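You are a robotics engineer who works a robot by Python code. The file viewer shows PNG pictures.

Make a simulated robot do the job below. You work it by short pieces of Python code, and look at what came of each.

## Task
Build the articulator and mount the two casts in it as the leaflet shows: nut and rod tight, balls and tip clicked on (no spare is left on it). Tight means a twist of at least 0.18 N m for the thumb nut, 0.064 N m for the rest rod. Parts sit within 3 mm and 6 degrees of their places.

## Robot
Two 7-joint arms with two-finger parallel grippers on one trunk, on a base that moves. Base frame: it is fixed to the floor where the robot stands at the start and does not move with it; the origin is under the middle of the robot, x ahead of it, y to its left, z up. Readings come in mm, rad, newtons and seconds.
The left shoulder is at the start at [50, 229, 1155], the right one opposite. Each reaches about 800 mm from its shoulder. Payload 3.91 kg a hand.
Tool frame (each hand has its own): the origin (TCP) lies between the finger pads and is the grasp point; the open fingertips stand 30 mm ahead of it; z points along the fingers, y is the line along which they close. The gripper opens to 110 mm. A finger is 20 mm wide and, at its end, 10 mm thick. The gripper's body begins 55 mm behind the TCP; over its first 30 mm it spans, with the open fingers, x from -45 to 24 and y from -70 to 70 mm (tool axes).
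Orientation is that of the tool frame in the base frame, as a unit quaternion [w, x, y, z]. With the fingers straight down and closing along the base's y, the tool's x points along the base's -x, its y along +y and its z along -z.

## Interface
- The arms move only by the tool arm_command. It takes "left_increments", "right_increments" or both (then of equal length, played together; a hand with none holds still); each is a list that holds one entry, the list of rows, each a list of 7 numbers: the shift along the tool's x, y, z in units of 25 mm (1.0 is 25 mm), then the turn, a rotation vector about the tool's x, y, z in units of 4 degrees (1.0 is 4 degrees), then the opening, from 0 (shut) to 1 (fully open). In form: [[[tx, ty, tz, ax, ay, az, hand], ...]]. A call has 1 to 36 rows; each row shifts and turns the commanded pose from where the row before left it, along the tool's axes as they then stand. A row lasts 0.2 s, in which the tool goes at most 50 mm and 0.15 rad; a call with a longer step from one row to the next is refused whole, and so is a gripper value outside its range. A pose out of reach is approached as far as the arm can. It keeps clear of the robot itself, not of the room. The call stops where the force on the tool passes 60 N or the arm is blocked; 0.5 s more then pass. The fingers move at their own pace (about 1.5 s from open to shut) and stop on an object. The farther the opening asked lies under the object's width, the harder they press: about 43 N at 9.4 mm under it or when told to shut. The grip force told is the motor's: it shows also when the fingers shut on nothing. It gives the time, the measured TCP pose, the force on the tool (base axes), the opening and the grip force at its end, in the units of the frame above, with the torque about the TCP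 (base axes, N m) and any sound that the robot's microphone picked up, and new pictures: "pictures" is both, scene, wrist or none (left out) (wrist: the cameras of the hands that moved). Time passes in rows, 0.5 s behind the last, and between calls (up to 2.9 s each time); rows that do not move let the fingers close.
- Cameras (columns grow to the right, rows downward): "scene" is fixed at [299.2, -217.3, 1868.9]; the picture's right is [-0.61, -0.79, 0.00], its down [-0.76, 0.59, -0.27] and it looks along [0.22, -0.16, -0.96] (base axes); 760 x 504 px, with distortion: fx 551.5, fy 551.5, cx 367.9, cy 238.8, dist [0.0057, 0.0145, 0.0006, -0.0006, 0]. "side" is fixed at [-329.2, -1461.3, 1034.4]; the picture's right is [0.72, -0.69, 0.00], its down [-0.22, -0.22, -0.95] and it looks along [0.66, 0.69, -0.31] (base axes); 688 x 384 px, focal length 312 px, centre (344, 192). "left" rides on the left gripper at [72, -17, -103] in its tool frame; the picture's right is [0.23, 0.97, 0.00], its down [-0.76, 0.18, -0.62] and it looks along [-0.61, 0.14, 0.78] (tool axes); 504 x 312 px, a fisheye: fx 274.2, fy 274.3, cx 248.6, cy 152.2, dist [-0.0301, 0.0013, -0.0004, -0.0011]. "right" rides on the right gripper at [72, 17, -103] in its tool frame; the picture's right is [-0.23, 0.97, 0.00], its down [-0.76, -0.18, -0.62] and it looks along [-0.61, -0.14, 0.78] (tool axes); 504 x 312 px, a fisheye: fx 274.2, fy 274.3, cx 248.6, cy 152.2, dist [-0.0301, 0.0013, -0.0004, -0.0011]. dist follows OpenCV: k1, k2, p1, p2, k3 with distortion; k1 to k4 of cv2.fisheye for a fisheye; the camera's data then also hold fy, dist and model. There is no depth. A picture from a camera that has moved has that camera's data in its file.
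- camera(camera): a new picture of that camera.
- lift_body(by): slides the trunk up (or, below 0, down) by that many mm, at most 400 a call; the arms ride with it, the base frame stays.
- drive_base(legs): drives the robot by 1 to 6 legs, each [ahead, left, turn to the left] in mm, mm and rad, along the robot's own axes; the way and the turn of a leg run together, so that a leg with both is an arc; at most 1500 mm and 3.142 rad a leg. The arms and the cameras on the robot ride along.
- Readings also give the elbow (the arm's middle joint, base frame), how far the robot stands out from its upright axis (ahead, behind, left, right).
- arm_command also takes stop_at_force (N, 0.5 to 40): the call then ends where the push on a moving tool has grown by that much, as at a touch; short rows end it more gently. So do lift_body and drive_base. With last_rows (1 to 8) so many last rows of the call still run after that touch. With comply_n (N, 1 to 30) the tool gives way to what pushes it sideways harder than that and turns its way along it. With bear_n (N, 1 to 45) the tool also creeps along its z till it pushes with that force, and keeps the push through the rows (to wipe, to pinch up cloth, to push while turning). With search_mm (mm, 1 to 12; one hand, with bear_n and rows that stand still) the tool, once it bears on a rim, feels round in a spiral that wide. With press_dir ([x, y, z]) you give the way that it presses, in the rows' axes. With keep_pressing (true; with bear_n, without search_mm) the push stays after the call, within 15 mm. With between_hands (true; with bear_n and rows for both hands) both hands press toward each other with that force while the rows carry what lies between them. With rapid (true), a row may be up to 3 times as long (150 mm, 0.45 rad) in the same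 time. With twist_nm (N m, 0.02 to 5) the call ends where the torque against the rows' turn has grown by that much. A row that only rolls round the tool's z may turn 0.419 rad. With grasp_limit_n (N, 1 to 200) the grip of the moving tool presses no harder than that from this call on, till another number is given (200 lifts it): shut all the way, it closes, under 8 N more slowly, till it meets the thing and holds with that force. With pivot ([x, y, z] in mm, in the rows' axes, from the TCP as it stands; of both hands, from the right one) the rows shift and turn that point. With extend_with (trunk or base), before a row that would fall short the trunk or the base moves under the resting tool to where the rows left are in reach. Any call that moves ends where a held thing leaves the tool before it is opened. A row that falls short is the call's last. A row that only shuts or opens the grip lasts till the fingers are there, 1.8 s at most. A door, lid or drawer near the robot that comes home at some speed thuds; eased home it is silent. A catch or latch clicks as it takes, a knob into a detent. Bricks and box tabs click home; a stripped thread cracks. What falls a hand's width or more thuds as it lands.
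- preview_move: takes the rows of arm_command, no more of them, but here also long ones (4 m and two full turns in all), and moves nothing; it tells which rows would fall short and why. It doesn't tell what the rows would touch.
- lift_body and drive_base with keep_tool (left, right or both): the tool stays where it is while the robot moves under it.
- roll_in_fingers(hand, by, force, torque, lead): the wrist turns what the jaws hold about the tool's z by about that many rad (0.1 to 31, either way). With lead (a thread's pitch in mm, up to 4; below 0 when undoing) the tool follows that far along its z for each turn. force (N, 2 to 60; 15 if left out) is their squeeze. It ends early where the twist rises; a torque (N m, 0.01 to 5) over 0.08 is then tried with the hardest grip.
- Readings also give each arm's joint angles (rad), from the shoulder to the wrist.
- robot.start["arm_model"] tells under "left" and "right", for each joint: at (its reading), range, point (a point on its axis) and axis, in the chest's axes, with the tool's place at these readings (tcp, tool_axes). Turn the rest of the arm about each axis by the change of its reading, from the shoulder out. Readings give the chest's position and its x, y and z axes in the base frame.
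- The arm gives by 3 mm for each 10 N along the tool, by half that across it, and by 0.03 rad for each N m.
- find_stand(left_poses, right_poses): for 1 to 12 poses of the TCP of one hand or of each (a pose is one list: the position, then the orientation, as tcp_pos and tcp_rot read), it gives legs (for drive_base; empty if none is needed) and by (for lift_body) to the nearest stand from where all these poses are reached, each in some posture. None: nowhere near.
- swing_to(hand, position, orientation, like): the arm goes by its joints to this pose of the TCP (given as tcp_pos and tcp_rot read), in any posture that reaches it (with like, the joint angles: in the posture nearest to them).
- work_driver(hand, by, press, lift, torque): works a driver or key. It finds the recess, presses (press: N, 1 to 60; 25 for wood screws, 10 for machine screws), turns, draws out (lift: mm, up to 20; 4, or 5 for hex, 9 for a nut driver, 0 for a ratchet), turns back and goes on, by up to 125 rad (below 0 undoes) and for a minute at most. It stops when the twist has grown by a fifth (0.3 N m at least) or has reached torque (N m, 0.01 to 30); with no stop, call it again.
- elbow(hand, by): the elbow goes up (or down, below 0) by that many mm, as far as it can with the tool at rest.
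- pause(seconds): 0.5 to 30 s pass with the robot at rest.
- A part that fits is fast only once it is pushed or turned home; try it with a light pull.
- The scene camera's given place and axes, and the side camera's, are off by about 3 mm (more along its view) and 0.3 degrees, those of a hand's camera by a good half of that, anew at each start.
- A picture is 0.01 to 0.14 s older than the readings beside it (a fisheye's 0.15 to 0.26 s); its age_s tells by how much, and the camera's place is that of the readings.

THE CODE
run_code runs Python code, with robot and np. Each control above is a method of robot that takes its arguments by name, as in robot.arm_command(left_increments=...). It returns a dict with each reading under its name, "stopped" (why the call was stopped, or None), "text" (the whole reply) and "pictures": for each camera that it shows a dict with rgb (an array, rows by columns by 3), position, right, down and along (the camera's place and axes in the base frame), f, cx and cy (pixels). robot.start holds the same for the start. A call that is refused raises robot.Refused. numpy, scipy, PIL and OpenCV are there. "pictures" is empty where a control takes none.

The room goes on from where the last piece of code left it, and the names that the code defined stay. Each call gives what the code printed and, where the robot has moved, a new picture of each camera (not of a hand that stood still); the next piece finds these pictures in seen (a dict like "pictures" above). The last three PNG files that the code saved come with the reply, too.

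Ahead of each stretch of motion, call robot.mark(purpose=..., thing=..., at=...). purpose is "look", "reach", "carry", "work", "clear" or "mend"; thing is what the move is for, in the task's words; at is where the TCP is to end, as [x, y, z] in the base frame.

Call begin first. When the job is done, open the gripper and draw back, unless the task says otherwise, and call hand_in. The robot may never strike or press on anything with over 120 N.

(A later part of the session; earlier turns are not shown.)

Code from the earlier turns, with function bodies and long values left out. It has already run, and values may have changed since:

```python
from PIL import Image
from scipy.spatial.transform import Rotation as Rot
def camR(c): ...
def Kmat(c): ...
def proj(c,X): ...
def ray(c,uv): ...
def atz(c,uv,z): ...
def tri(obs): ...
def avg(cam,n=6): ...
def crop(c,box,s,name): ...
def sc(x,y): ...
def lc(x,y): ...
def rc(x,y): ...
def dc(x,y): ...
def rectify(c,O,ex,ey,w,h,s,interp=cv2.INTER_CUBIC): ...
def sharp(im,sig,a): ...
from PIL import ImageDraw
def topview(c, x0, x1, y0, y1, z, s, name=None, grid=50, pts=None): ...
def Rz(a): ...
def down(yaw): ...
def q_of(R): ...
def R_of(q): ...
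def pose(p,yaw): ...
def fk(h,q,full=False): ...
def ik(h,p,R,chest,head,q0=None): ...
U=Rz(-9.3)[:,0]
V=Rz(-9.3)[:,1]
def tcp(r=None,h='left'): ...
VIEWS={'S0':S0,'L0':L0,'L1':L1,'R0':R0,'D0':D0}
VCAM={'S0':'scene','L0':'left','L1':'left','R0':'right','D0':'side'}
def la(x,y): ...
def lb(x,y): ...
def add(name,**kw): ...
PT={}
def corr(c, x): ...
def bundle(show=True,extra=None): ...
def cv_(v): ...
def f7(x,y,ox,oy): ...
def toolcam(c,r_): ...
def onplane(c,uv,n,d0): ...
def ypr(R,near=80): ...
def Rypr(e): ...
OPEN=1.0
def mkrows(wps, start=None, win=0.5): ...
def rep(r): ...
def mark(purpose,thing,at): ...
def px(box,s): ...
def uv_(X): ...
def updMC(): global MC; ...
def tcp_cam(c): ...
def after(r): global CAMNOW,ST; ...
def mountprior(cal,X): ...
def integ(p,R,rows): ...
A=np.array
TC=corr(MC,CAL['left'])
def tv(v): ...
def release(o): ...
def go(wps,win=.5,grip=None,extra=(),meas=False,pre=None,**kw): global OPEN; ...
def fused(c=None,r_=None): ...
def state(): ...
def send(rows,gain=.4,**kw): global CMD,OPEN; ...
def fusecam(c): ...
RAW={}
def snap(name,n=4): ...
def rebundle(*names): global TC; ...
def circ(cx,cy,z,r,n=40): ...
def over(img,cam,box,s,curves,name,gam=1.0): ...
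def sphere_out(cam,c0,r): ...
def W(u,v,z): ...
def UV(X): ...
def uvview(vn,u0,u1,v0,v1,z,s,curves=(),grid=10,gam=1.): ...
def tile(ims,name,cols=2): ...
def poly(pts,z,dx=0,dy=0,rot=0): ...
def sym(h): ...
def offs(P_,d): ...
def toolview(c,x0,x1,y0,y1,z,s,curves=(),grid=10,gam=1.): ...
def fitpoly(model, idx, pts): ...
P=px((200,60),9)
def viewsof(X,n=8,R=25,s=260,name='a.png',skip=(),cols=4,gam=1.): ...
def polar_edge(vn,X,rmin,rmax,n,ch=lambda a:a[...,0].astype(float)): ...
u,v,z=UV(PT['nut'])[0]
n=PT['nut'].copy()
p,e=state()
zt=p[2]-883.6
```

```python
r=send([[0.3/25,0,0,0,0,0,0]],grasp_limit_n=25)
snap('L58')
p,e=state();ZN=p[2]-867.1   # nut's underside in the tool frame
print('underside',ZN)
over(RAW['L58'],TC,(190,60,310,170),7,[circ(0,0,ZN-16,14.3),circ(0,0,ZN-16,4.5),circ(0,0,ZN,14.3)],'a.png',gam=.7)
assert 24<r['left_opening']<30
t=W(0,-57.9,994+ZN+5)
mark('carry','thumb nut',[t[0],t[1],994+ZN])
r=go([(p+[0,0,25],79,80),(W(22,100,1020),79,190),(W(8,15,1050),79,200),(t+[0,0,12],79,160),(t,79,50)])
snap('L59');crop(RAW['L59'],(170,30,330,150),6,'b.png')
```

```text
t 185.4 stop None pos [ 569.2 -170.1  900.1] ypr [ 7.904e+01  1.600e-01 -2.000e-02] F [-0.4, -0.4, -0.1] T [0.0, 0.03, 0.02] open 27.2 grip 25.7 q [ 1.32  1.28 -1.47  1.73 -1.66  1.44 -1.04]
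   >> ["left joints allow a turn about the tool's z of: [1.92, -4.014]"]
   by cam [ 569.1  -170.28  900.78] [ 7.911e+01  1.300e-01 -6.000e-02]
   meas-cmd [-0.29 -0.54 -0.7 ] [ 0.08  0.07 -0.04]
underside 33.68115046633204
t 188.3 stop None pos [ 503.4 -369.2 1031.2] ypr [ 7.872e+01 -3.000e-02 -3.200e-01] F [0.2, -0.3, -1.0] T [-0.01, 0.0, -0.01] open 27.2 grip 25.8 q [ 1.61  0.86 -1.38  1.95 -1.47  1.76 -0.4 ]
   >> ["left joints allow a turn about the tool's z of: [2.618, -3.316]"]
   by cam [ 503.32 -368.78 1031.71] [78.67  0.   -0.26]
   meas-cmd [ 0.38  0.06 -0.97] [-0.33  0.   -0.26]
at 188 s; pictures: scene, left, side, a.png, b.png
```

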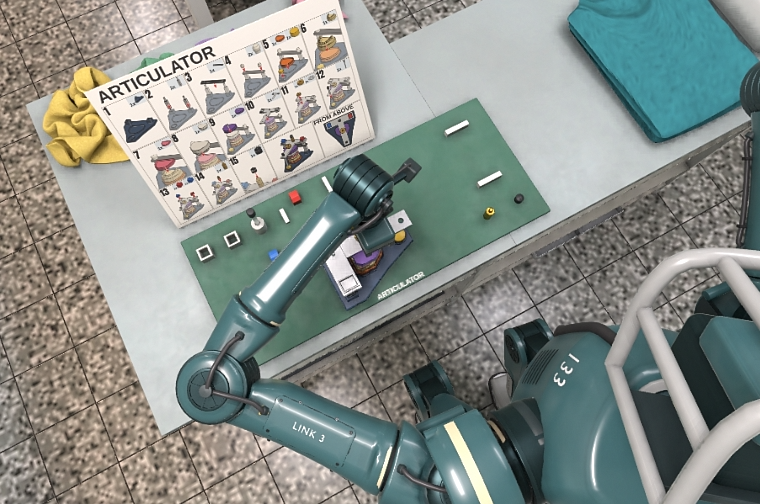

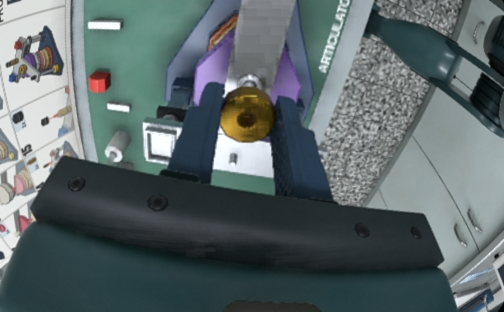

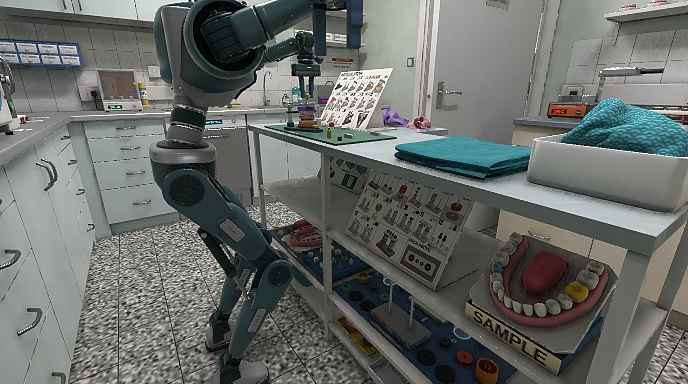

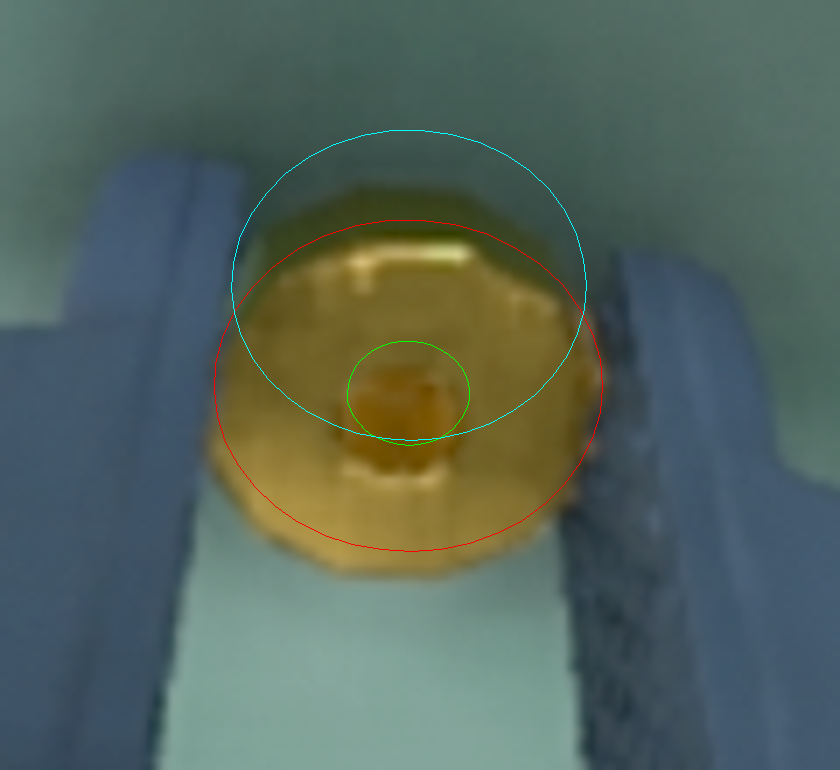

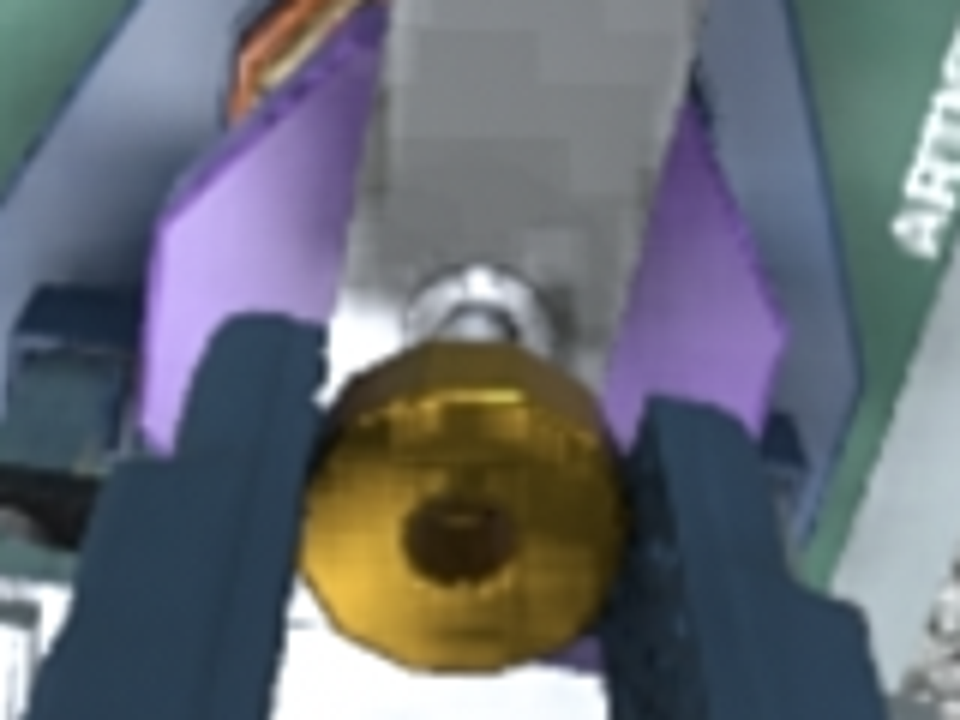

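```python
p,e=state();print(p,e)
c=RAW['L59'];box=(215,65,285,150)
zw=p[2]-980.2
R_=Rypr(e);sa=R_.T@(W(0,-57.9,994)-p);print('stud in tool',sa)
nx,ny=-2.4,-0.1
over(c,TC,box,11,[circ(nx,ny,17.7,14.3),circ(nx,ny,17.7,4.5),circ(nx,ny,28.5,14.3),circ(sa[0],sa[1],zw,8),circ(sa[0],sa[1],zw,4.3)],'a.png')
crop(c,box,11,'b.png')
viewsof(PT['nut']-[0,0,8],n=24,s=200,name='c.png',cols=6,gam=.6)
```

```text
[ 503.32185537 -368.77780557 1031.71108936] [ 7.86691147e+01  3.01187368e-03 -2.62936713e-01]
stud in tool [ 0.13237459  0.53237849 37.70905031]
at 188 s; pictures: a.png, b.png, c.png
```

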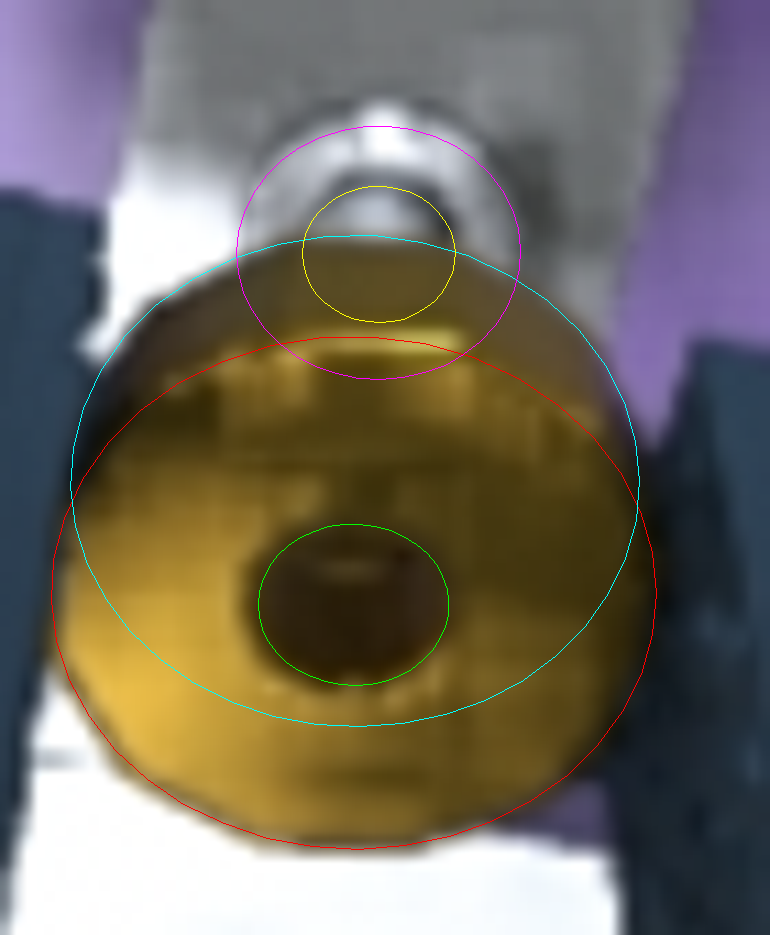

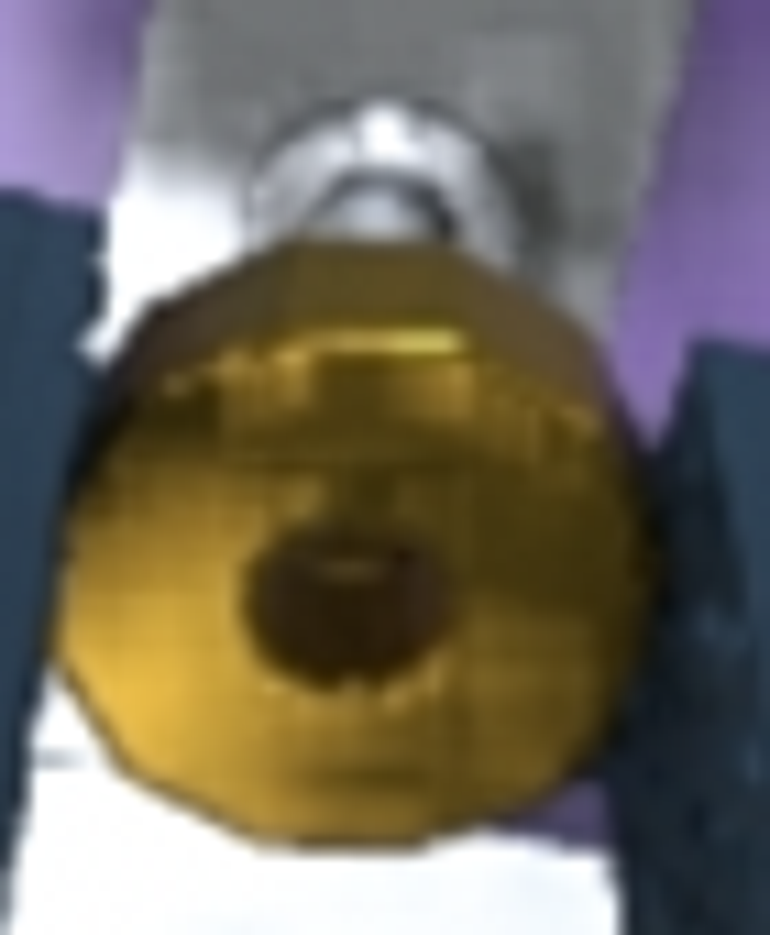

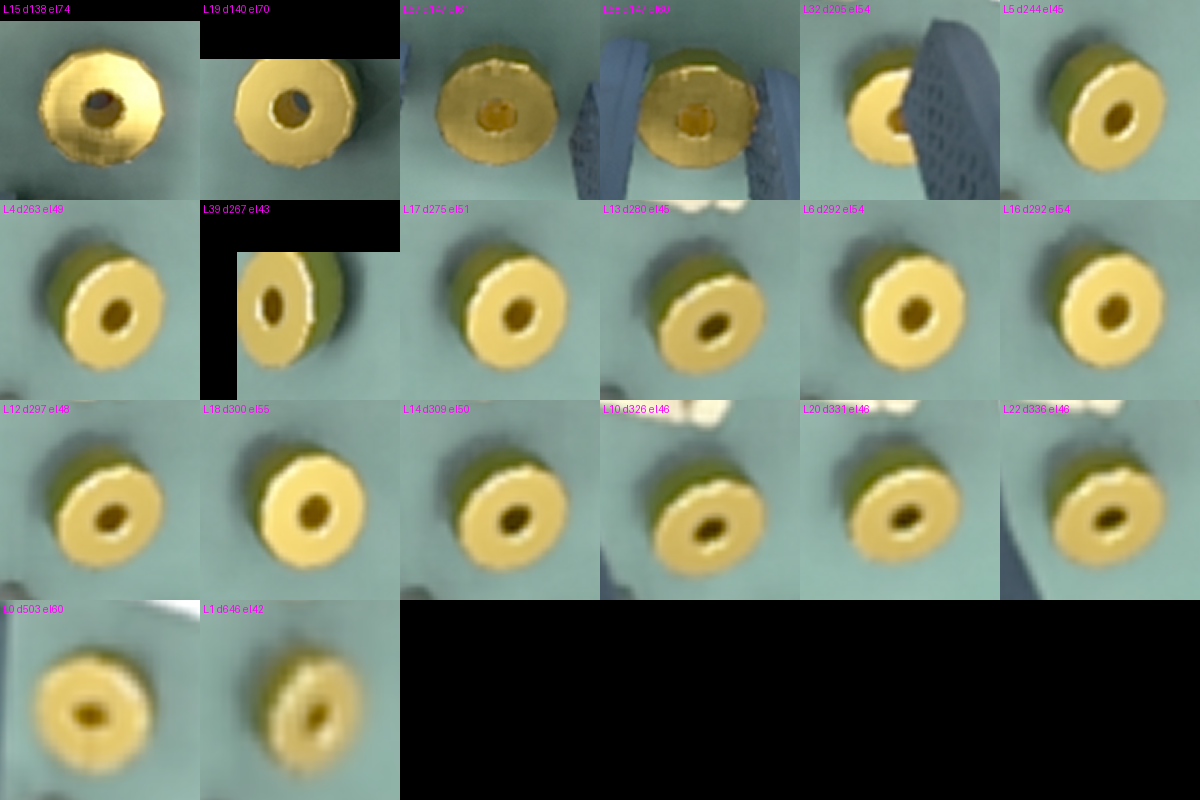

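```python
p,e=state()
t=p+tv([3.2,0.7,0])
r=go([(np.r_[t[:2],1030],78.8,10),(np.r_[t[:2],1013],78.8,9)],meas=True,stop_at_force=3.5,win=.3)
c=snap('L60');p,e=state()
over(RAW['L60'],TC,(215,65,285,150),11,[circ(nx,ny,17.7,14.3),circ(nx,ny,17.7,4.5),circ(nx,ny,28.5,14.3),circ(nx,ny,p[2]-994,4),circ(nx,ny,p[2]-980.2,8)],'a.png',gam=.7)
```

```text
t 190.3 stop stopped in row 8 (left hand): the force on the tool changed by as much as was asked; the commanded pose now lies on the row's line, as far along as the tool got pos [ 501.2 -371.7 1026.3] ypr [ 7.855e+01  6.000e-02 -2.500e-01] F [0.3, 0.1, 0.4] T [0.02, 0.03, 0.0] open 27.2 grip 25.5 q [ 1.59  0.85 -1.38  1.95 -1.48  1.75 -0.39]
   >> ["left joints allow a turn about the tool's z of: [2.618, -3.316]", "stopped in row 8 (left hand): the force on the tool changed by as much as was asked; the commanded pose now lies on the row's line, as far along as the tool got"]
   by cam [ 501.28 -371.73 1026.48] [ 7.862e+01 -2.000e-02 -2.400e-01]
at 190 s; pictures: scene, left, side, a.png
```

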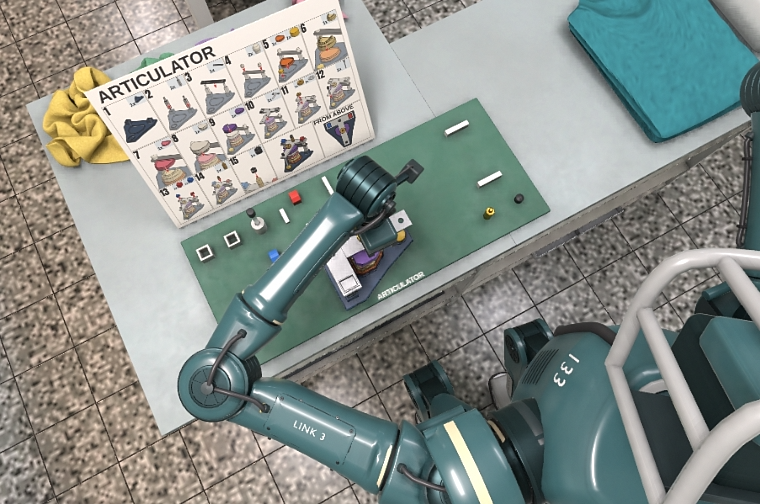

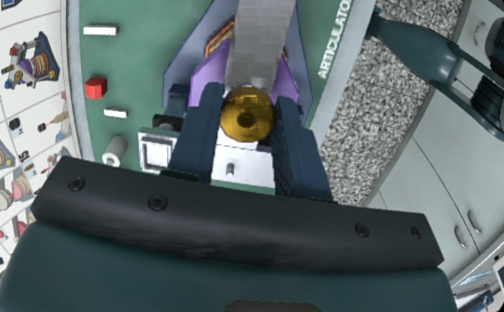

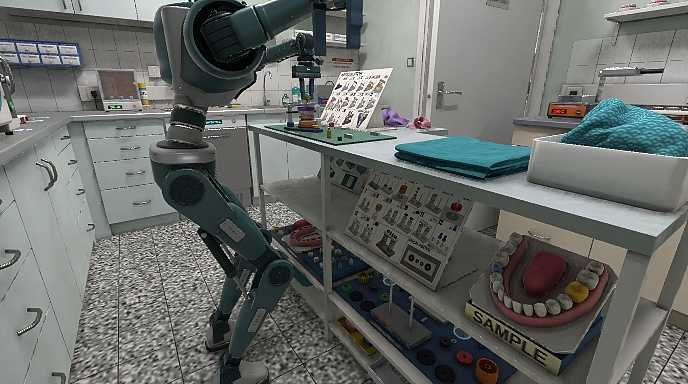

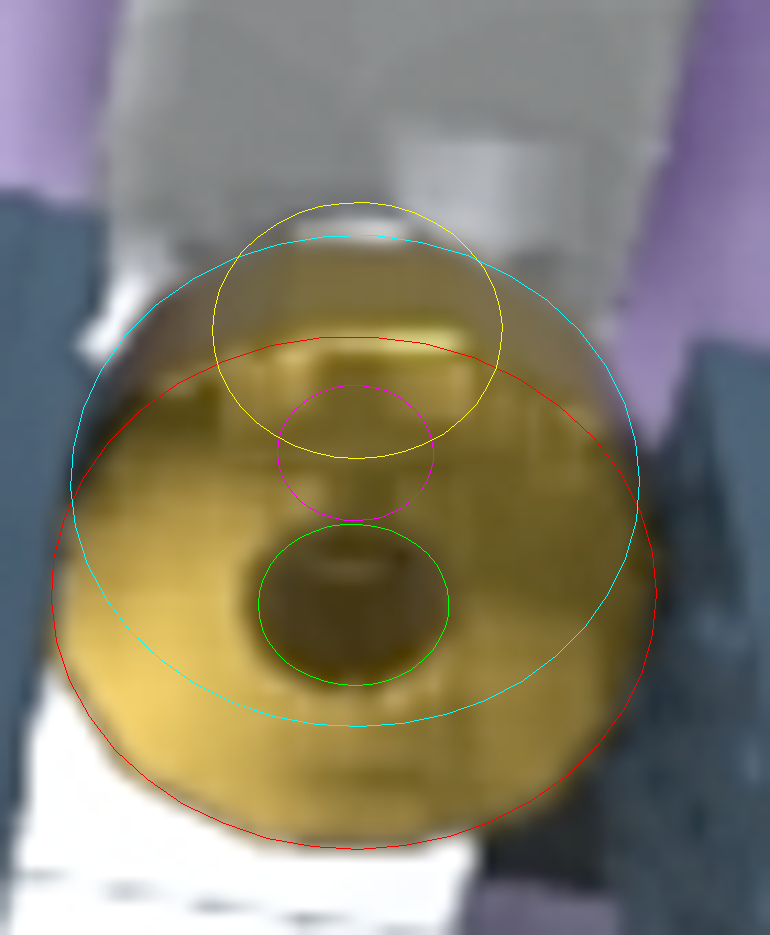

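```python
p,e=state()
mark('work','thumb nut',[p[0],p[1],1014])
rows=[[0,0,0,0,0,0,0]]*2+[[0,0,0,0,0,a,0] for a in [2,3.5,4.5,4.5,4.5,4.5,4.5,3.5,2]]+[[0,0,0,0,0,0,0]]*2
print(robot.preview_move(left_increments=[rows])['text'])
r=send(rows,bear_n=6,pivot=[-2.5,-0.25,0],twist_nm=0.12)
print(r['text'][:600])
snap('L61');p,e=state()
over(RAW['L61'],TC,(200,50,300,150),9,[circ(nx,ny,17.7,14.3),circ(nx,ny,17.7,4.5),circ(nx,ny,28.5,14.3),circ(nx,ny,p[2]-994,4),circ(nx,ny,p[2]-980.2,8)],'a.png',gam=.7)
```

```text
every row is in reach
t 193.2 stop None pos [ 501.3 -368.4 1015.7] ypr [-5.544e+01 -5.000e-02  1.500e-01] F [-0.1, 0.5, 6.0] T [0.13, -0.05, 0.0] open 27.2 grip 25.0 q [ 1.5   0.86 -1.3   1.96 -1.54  1.78 -2.74]
   >> ['left_mean force: [0.07, 0.24, 1.26]', "left joints allow a turn about the tool's z of: [0.175, -5.76]"]
   by cam [ 500.9  -368.31 1015.32] [-5.546e+01 -1.000e-02  1.300e-01]
time: 193.2
left_tcp_pos: [501.3, -368.4, 1015.7]
left_tcp_rot: [0.001, 0.465, 0.885, 0.001]
left_ft_force: [-0.1, 0.5, 6.0]
left_mean force: [0.07, 0.24, 1.26]
left_torque: [0.13, -0.05, 0.0]
left_opening: 27.2
left_grasp_force: 25.0
left_joint angles: [1.496, 0.859, -1.302, 1.963, -1.536, 1.785, -2.738]
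left_elbow: [421.6, -85.6, 1140.4]
right_tcp_pos: [52.6, -1042.3, 1124.5]
right_tcp_rot: [0.0, 0.133, 0.991, 0.0]
right_ft_force: [-0.4, -0.3, 0.7]
right_mean force: [-0.03, -0.51, -0.08]
right_torque: [0.0, -0.04, 0.01]
right_opening: 109.9
right_grasp_force: 0.1
right_joint angles: [1.981,
at 193 s; pictures: scene, left, side, a.png
```

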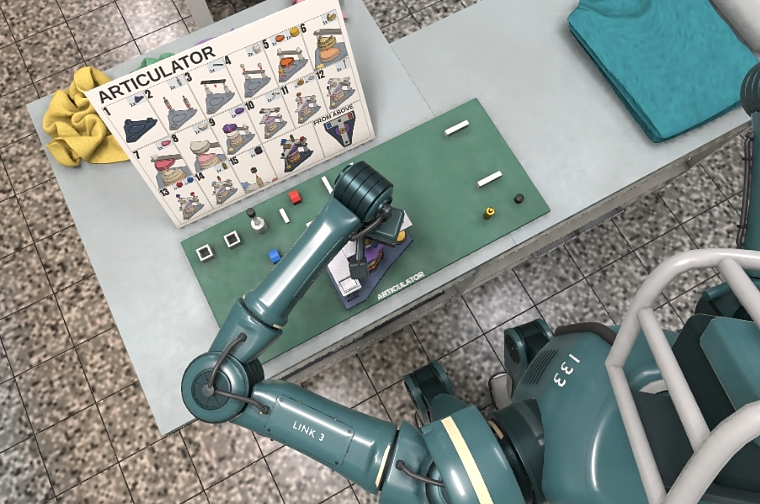

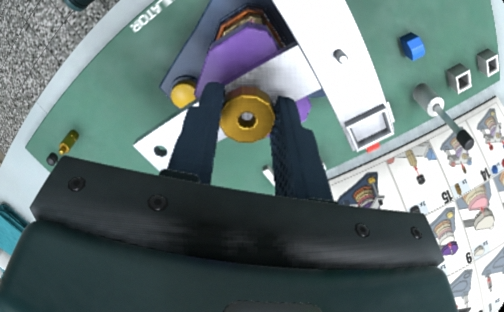

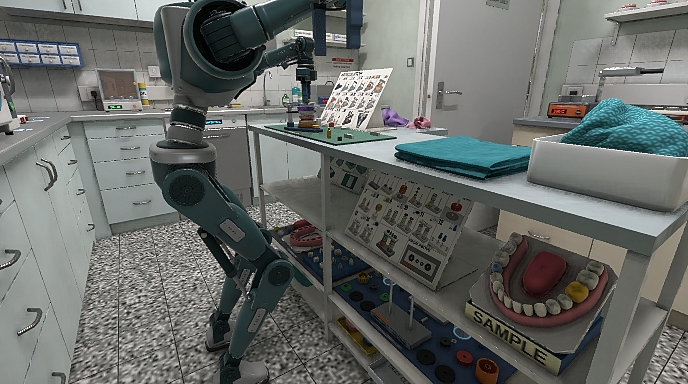

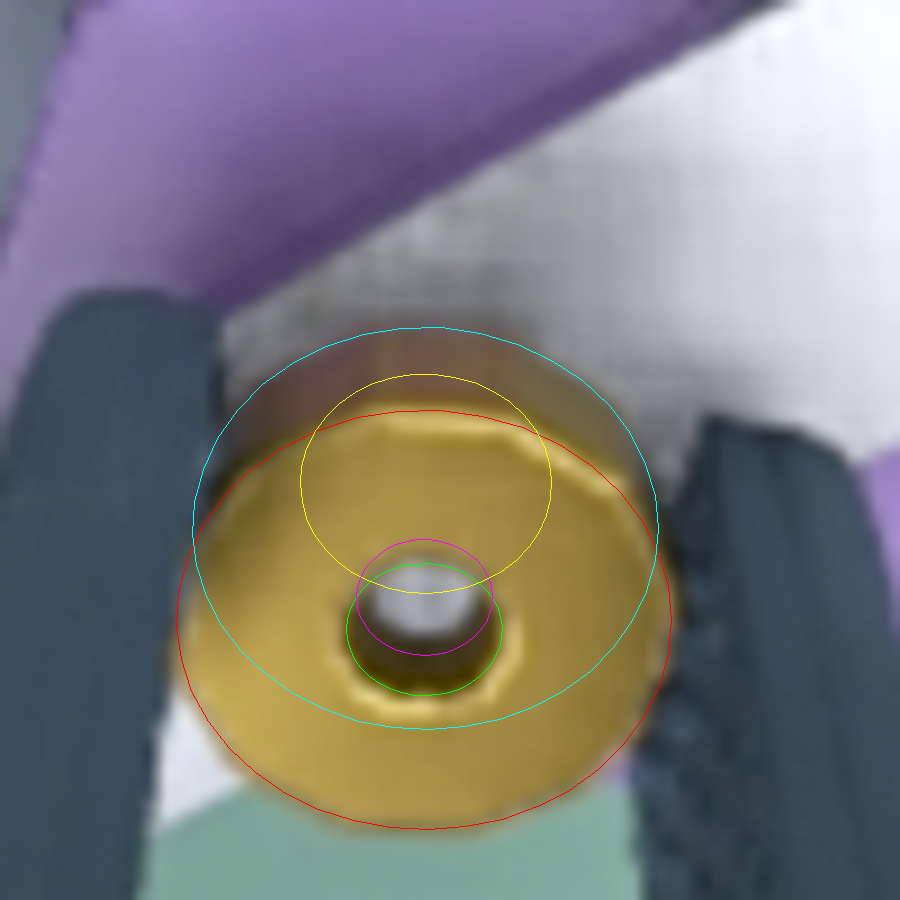

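```python
p,e=state()
t=p+tv([-2.3,0,0]);print(UV(t))
t[2]=1015.3
OPEN_=37
rows=[release(37)]
o0=OPEN;OPEN=37/110
n=9;w=np.sin(np.linspace(0,np.pi,n+2)[1:-1])**.7;w/=w.sum();tot=79-e[0]
pp,RR=p.copy(),Rypr(e);cum=np.cumsum(w)
for s_ in cum:
    q=p+(t-p)*min(1,s_*1.0);R=Rypr([e[0]+tot*s_,0,0])
    rows.append([float(a) for a in np.r_[RR.T@(q-pp)/25,np.degrees(Rot.from_matrix(RR.T@R).as_rotvec())/4,OPEN]]);pp,RR=q,R
print(np.round(rows,2))
print(robot.preview_move(left_increments=[rows])['text'])
r=send(rows)
snap('L62');p,e=state();zt=p[2]-997.8
over(RAW['L62'],TC,(200,50,300,150),9,[circ(0,0,zt,14.3),circ(0,0,zt,4.5),circ(0,0,zt+10.5,14.3),circ(0,0,p[2]-994,3)],'a.png',gam=.7)
```

```text
[[-5.13029460e-01 -5.93664273e+01  1.01531545e+03]]
[[ 0.    0.    0.    0.    0.    0.    0.34]
 [-0.01 -0.    0.    0.03  0.   -2.14  0.34]
 [-0.01 -0.    0.    0.    0.   -3.35  0.34]
 [-0.01 -0.    0.    0.    0.   -4.19  0.34]
 [-0.01 -0.01  0.    0.    0.   -4.69  0.34]
 [-0.01 -0.01  0.    0.    0.   -4.86  0.34]
 [-0.   -0.01  0.    0.    0.   -4.69  0.34]
 [ 0.   -0.01  0.    0.    0.   -4.19  0.34]
 [ 0.   -0.01  0.    0.    0.   -3.35  0.34]
 [ 0.   -0.    0.    0.    0.   -2.14  0.34]]
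every row is in reach
t 196.2 stop None pos [ 502.9 -369.2 1014.1] ypr [79.38  0.35  0.29] F [-0.7, 0.3, 0.7] T [0.01, 0.02, 0.0] open 37.3 grip 0.0 q [ 1.52  0.86 -1.33  1.95 -1.52  1.77 -0.39]
   >> ["left joints allow a turn about the tool's z of: [2.618, -3.316]"]
   by cam [ 502.54 -369.04 1013.75] [79.38  0.28  0.27]
   meas-cmd [ 0.34  1.16 -1.55] [0.38 0.28 0.27]
at 196 s; pictures: scene, left, side, a.png
```

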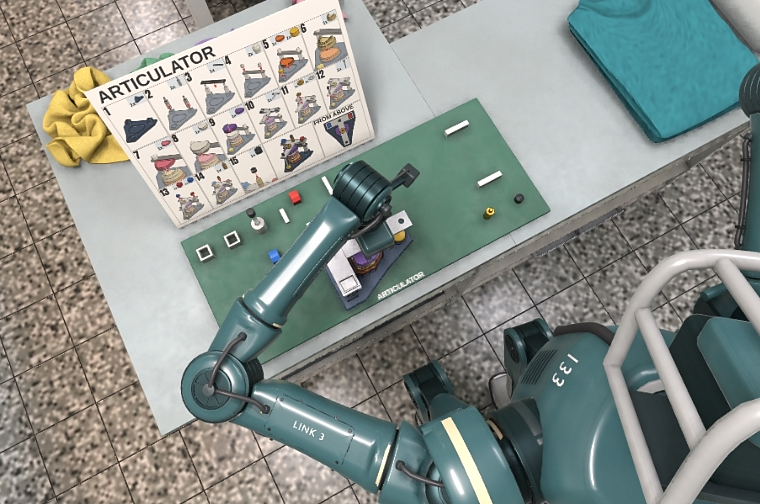

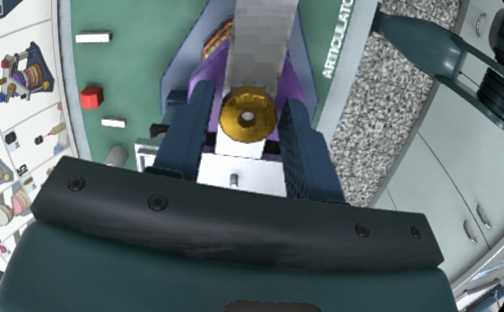

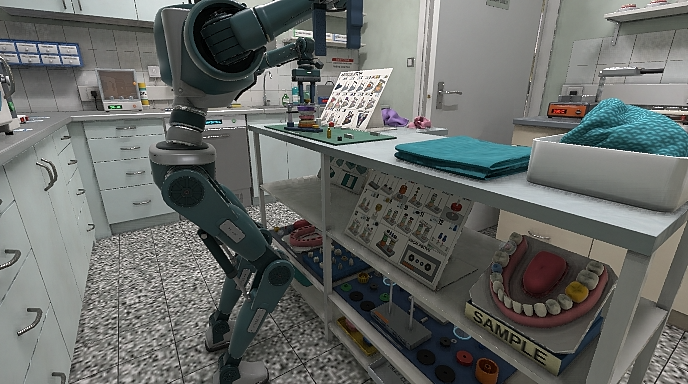

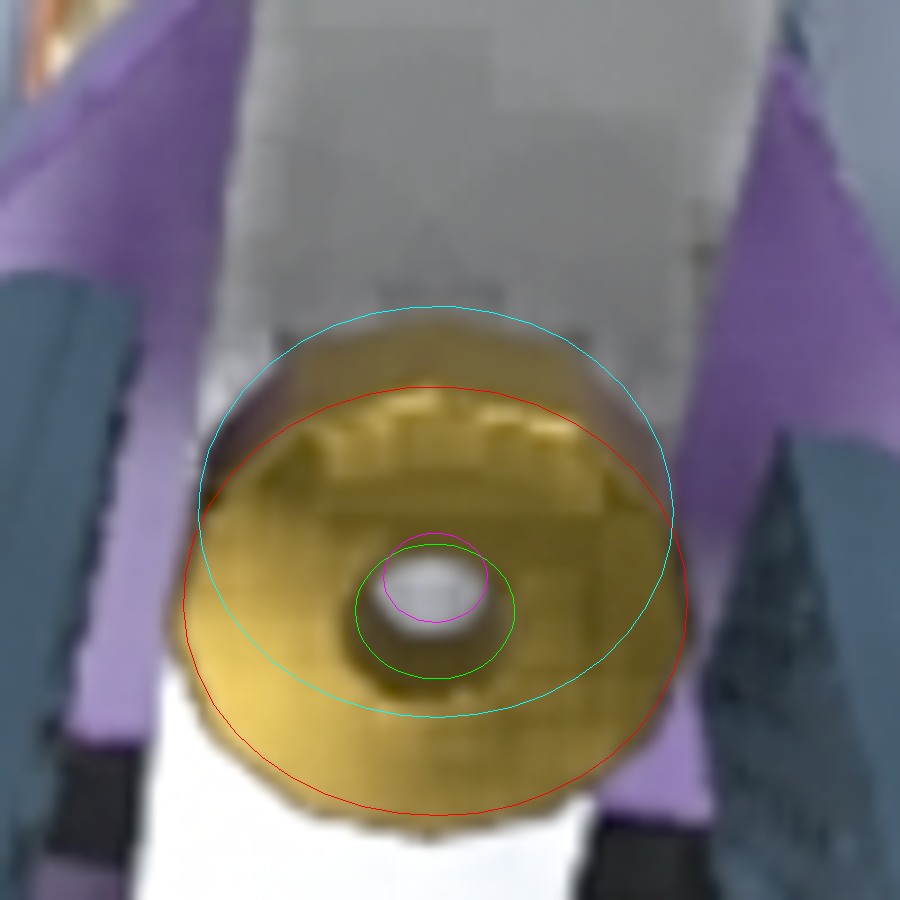

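```python
r=robot.roll_in_fingers(hand='left',by=19,force=15,lead=1.25)
after(r);CMD=fused();OPEN=r['left_opening']/110
print(r['text'])
snap('L63');p,e=state();zt=p[2]-996.3
over(RAW['L63'],TC,(200,50,300,150),9,[circ(0,0,zt,14.3),circ(0,0,zt,4.5),circ(0,0,zt+10.5,14.3),circ(0,0,p[2]-994,3)],'a.png',gam=.7)
```

```text
t 256.5 stop None pos [ 502.8 -369.3 1010. ] ypr [-51.18   0.11  -0.31] F [-0.2, 1.0, 1.3] T [-0.03, 0.03, -0.03] open 42.2 grip 0.1 q [ 1.34  0.81 -1.11  1.95 -1.61  1.9  -2.67]
   >> ['left_mean force: [0.2, 0.1, 0.16]', 'fingers rolled: 17.977', 'strokes: 7']
   by cam [ 502.05 -368.91 1010.53] [-51.21   0.17  -0.3 ]
time: 256.5
left_tcp_pos: [502.8, -369.3, 1010.0]
left_tcp_rot: [-0.002, 0.432, 0.902, -0.002]
left_ft_force: [-0.2, 1.0, 1.3]
left_mean force: [0.2, 0.1, 0.16]
left_torque: [-0.03, 0.03, -0.03]
left_opening: 42.2
left_grasp_force: 0.1
left_joint angles: [1.337, 0.812, -1.108, 1.953, -1.609, 1.901, -2.669]
left_elbow: [426.4, -95.3, 1101.3]
right_tcp_pos: [53.0, -1042.3, 1124.5]
right_tcp_rot: [0.0, 0.133, 0.991, 0.0]
right_ft_force: [0.3, 0.1, -1.0]
right_mean force: [0.09, 0.07, 0.32]
right_torque: [-0.02, 0.02, 0.01]
right_opening: 109.9
right_grasp_force: 0.1
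right_joint angles: [1.986, 0.227, 1.225, 1.859, 1.112, 1.676, 0.96]
right_elbow: [271.0, -836.3, 1270.7]
trunk travel left (down, up): [-368.0, 135.0]
robot x, y, heading: [47.8, -447.0, -0.268]
stands out: [472.0, 295.0, 511.0, 641.0]
chest position: [46.8, -447.4, 1147.8]
chest axes: [[0.964, -0.2657, 0.0], [0.2657, 0.964, 0.0], [0.0, 0.0, 1.0]]
fingers rolled: 17.977
strokes: 7
at 257 s; pictures: scene, left, side, a.png
```

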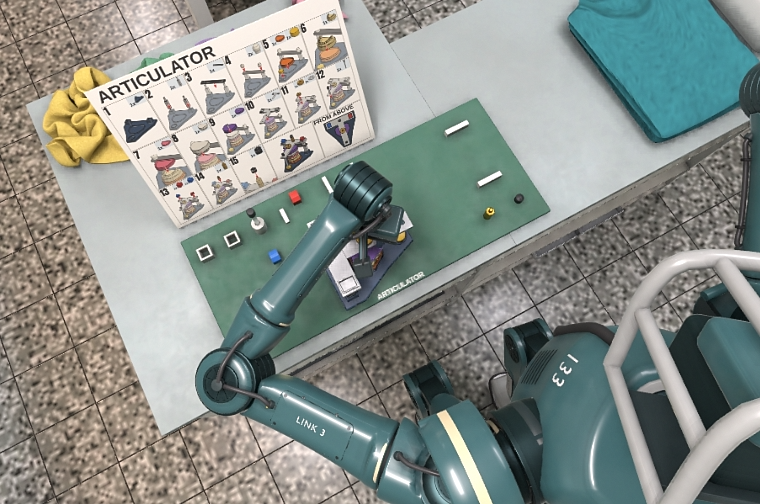

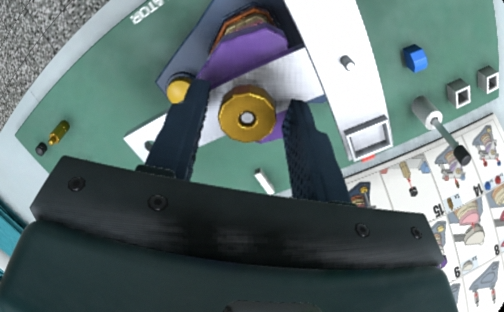

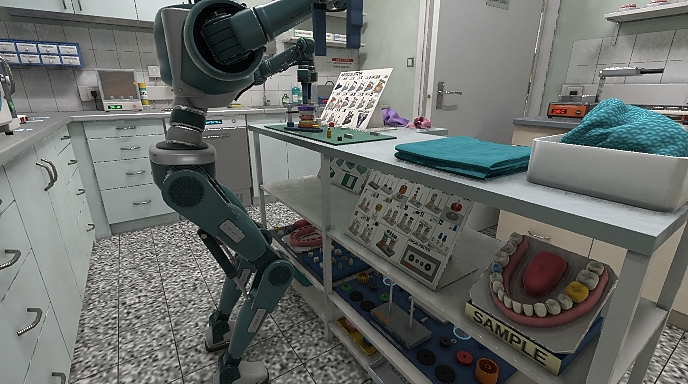

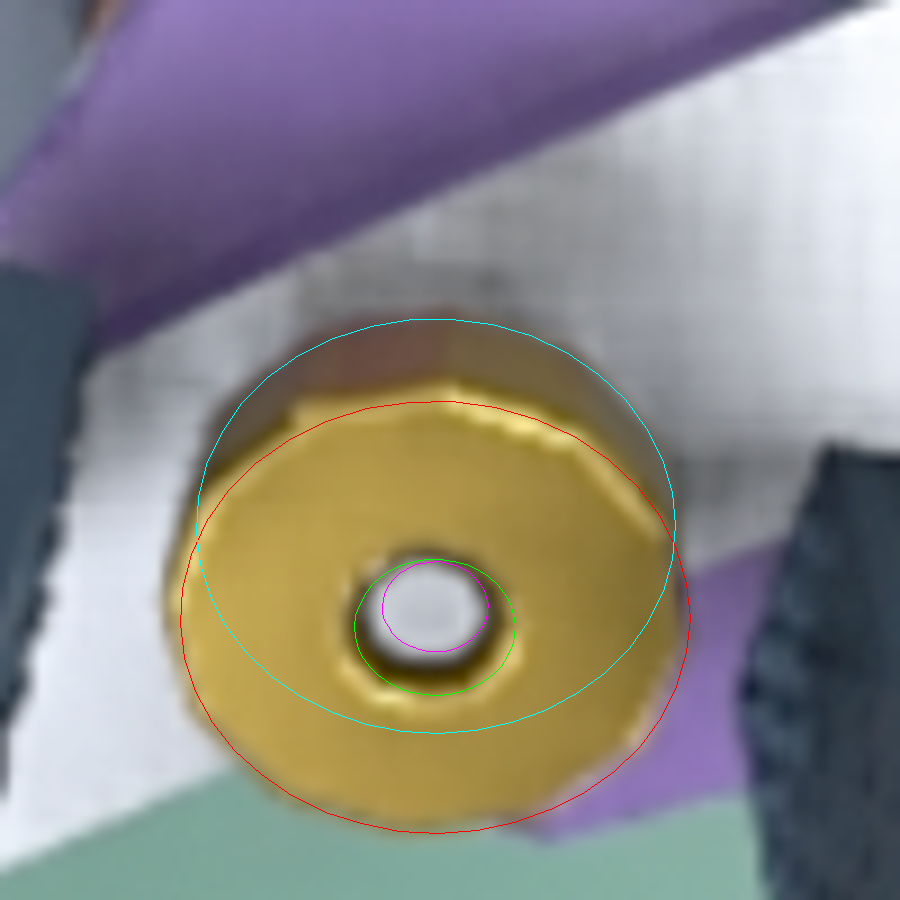

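```python
P=px((200,50),9)
add('studA',L63=P(427,610))
add('nutT0',L61=P(428,627),L62=P(430,622))
rebundle('studA','nutT0')
print(UV(PT['studA']),UV(PT['nutT0']))
def zonaxis(vn,uv,xy):
    c=cv_(vn);d=ray(c,A([uv]))[0];s_=((xy[:2]-c['position'][:2])@d[:2])/(d[:2]@d[:2]);X=c['position']+s_*d;return X,np.linalg.norm(X[:2]-xy[:2])
print('nut top now',zonaxis('L63',P(428,622),PT['studA']))
print('nut top L61',zonaxis('L61',P(428,627),PT['studA']),'L62',zonaxis('L62',P(430,622),PT['studA']))
tile([crop(RAW[k],(228,98,268,138),12,'c.png') for k in ['L61','L62','L63']],'a.png',3)
tile([uvview(k,-80,80,-150,30,978.3,4,grid=20) for k in ['L52','L62','L61','L63']],'b.png',2)
```

```text
cam [  71.61  -15.91 -103.  ] [[0.2268, 0.9739, 0.0013], [-0.7583, 0.1775, -0.6273], [-0.6111, 0.1413, 0.7788]]
studA [ 502.8 -369.2  993.4] L56:0.1 L52:0.2 L63:0.2
nutT0 [ 502.2 -369.2  998.5] L61:0.1 L62:0.1
[[-8.94750629e-02 -5.82365758e+01  9.93382441e+02]] [[-6.86071524e-01 -5.84114634e+01  9.98547390e+02]]
nut top now (array([ 502.77961917, -369.18222299,  994.59383359]), np.float64(0.03299115652611674))
nut top L61 (array([ 502.4390659 , -369.54677361,  997.85467874]), np.float64(0.5317918456518488)) L62 (array([ 502.23588608, -369.18059831,  998.51712461]), np.float64(0.5650699797201755))
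at 257 s; pictures: c.png, a.png, b.png
```

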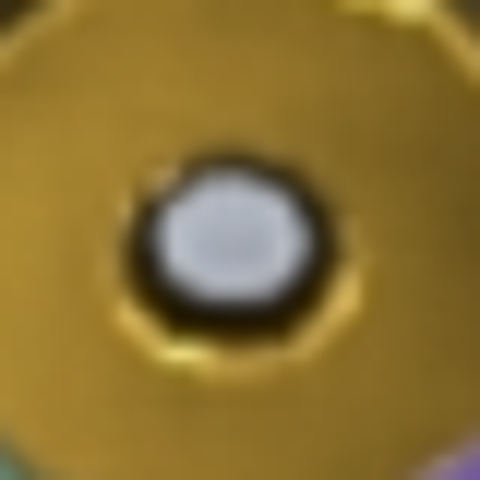

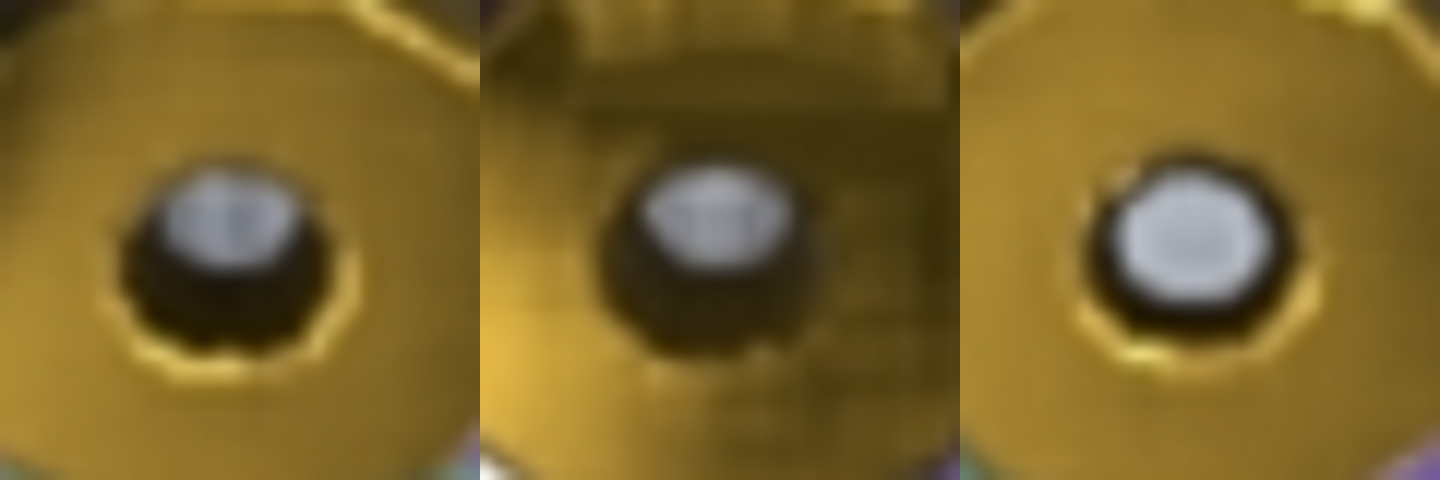

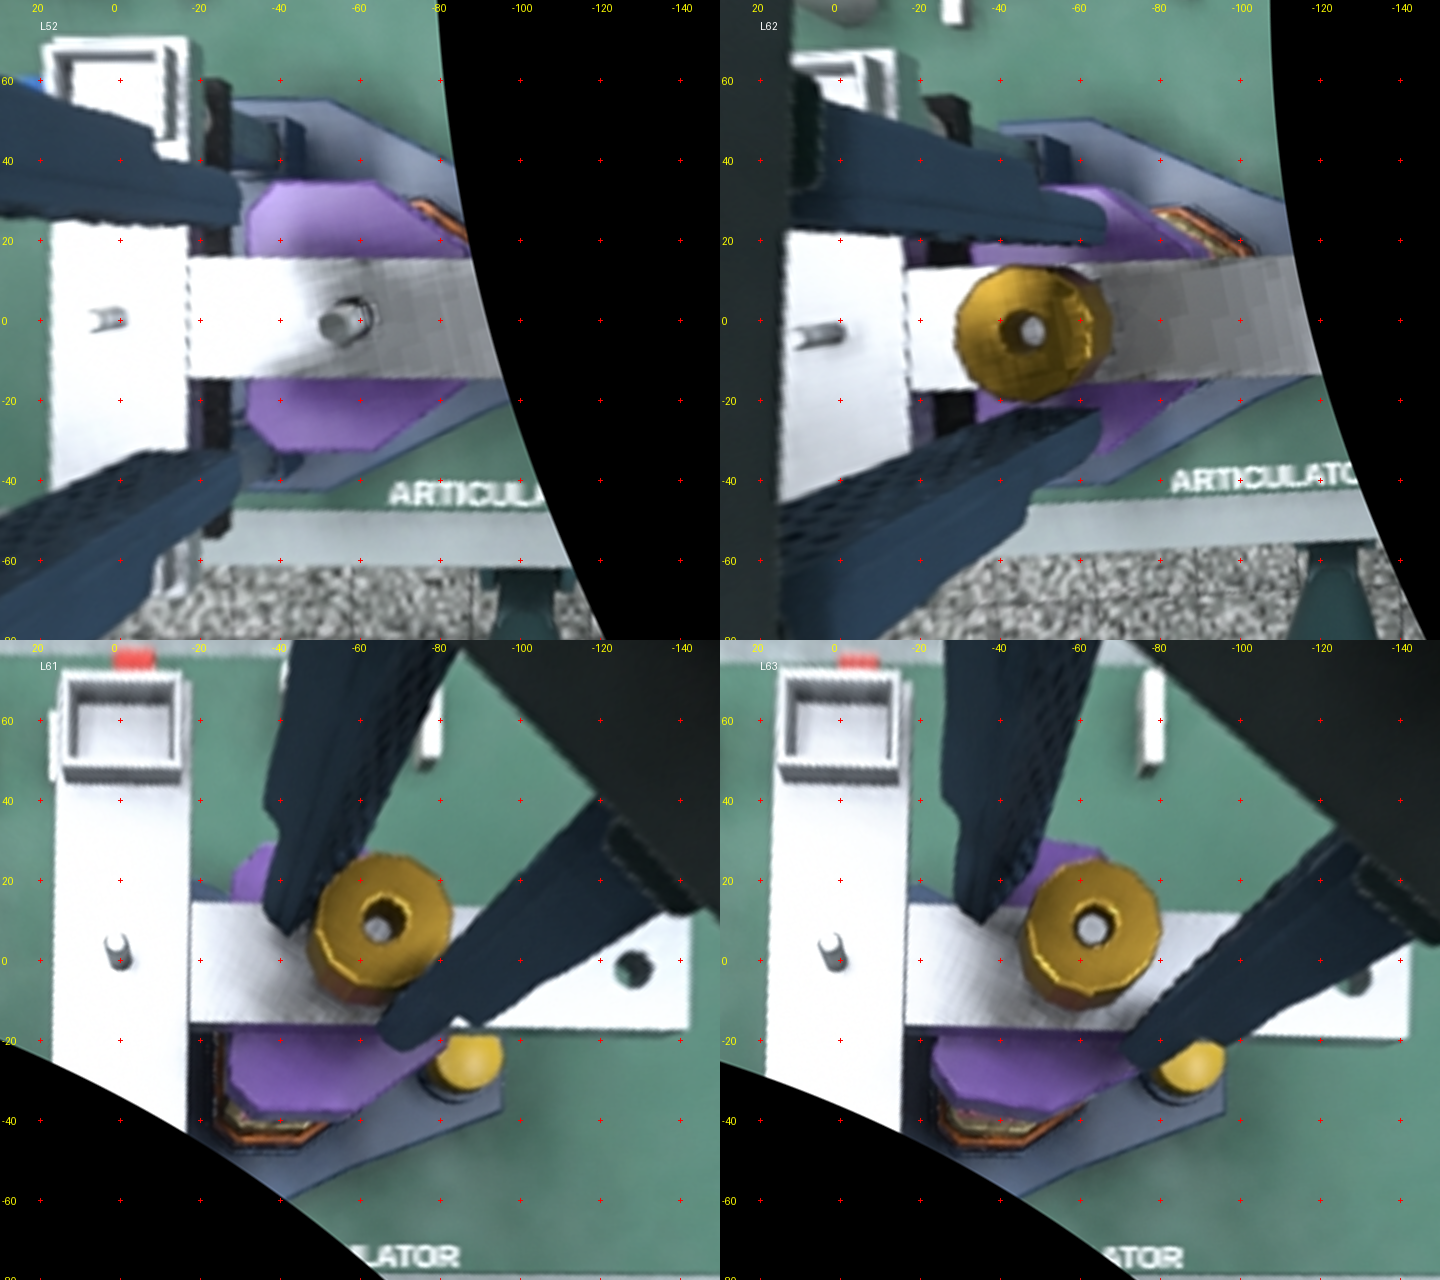

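```python
def turn_to(t,yaw,opening,n=None,first=(),last=(),vmax=22.):
    # rows that swing the wrist about z to yaw while easing the TCP to t
    p,e=state();tot=yaw-e[0]
    n=n or int(np.ceil(abs(tot)/vmax*1.3))
    w=np.sin(np.linspace(0,np.pi,n+2)[1:-1])**.7;w/=w.sum();rows=list(first);pp,RR=p.copy(),Rypr(e)
    for s_ in np.cumsum(w):
        q=p+(t-p)*s_;R=Rypr([e[0]+tot*s_,0,0])
        rv=np.degrees(Rot.from_matrix(RR.T@R).as_rotvec());d=RR.T@(q-pp)
        rows.append([float(a) for a in np.r_[d/25,rv/4,opening/110]]);pp,RR=q,R
    return rows+list(last)
p,e=state()
t=A([502.5,-369.1,1012.6])
rows=turn_to(t,e[0]+210,38,last=[release(0)])
print(len(rows),np.abs(A(rows)).max(0).round(2));tx=robot.preview_move(left_increments=[rows])['text'];print(tx)
assert tx=='every row is in reach'
r=send(rows,grasp_limit_n=35)
snap('L64');p,e=state();zt=p[2]-994.6
over(RAW['L64'],TC,(200,50,300,150),9,[circ(0,0,zt,14.3),circ(0,0,zt,4.5),circ(0,0,zt+10.5,14.3),circ(0,0,p[2]-993.4,3)],'a.png',gam=.7)
```

```text
14 [0.   0.   0.01 0.07 0.05 5.38 0.35]
every row is in reach
t 260.2 stop None pos [ 502.9 -368.4 1012.9] ypr [ 1.588e+02 -1.300e-01 -9.000e-02] F [1.5, 0.6, -0.4] T [-0.04, 0.02, -0.01] open 29.0 grip 31.8 q [ 1.53  0.86 -1.34  1.96 -1.52  1.77  1.  ]
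   >> ["left joints allow a turn about the tool's z of: [4.014, -1.92]"]
   by cam [ 501.87 -368.9  1012.19] [ 1.5885e+02 -3.0000e-02 -6.0000e-02]
   meas-cmd [-0.63  0.2  -0.41] [ 0.06 -0.03 -0.06]
at 260 s; pictures: scene, left, side, a.png
```

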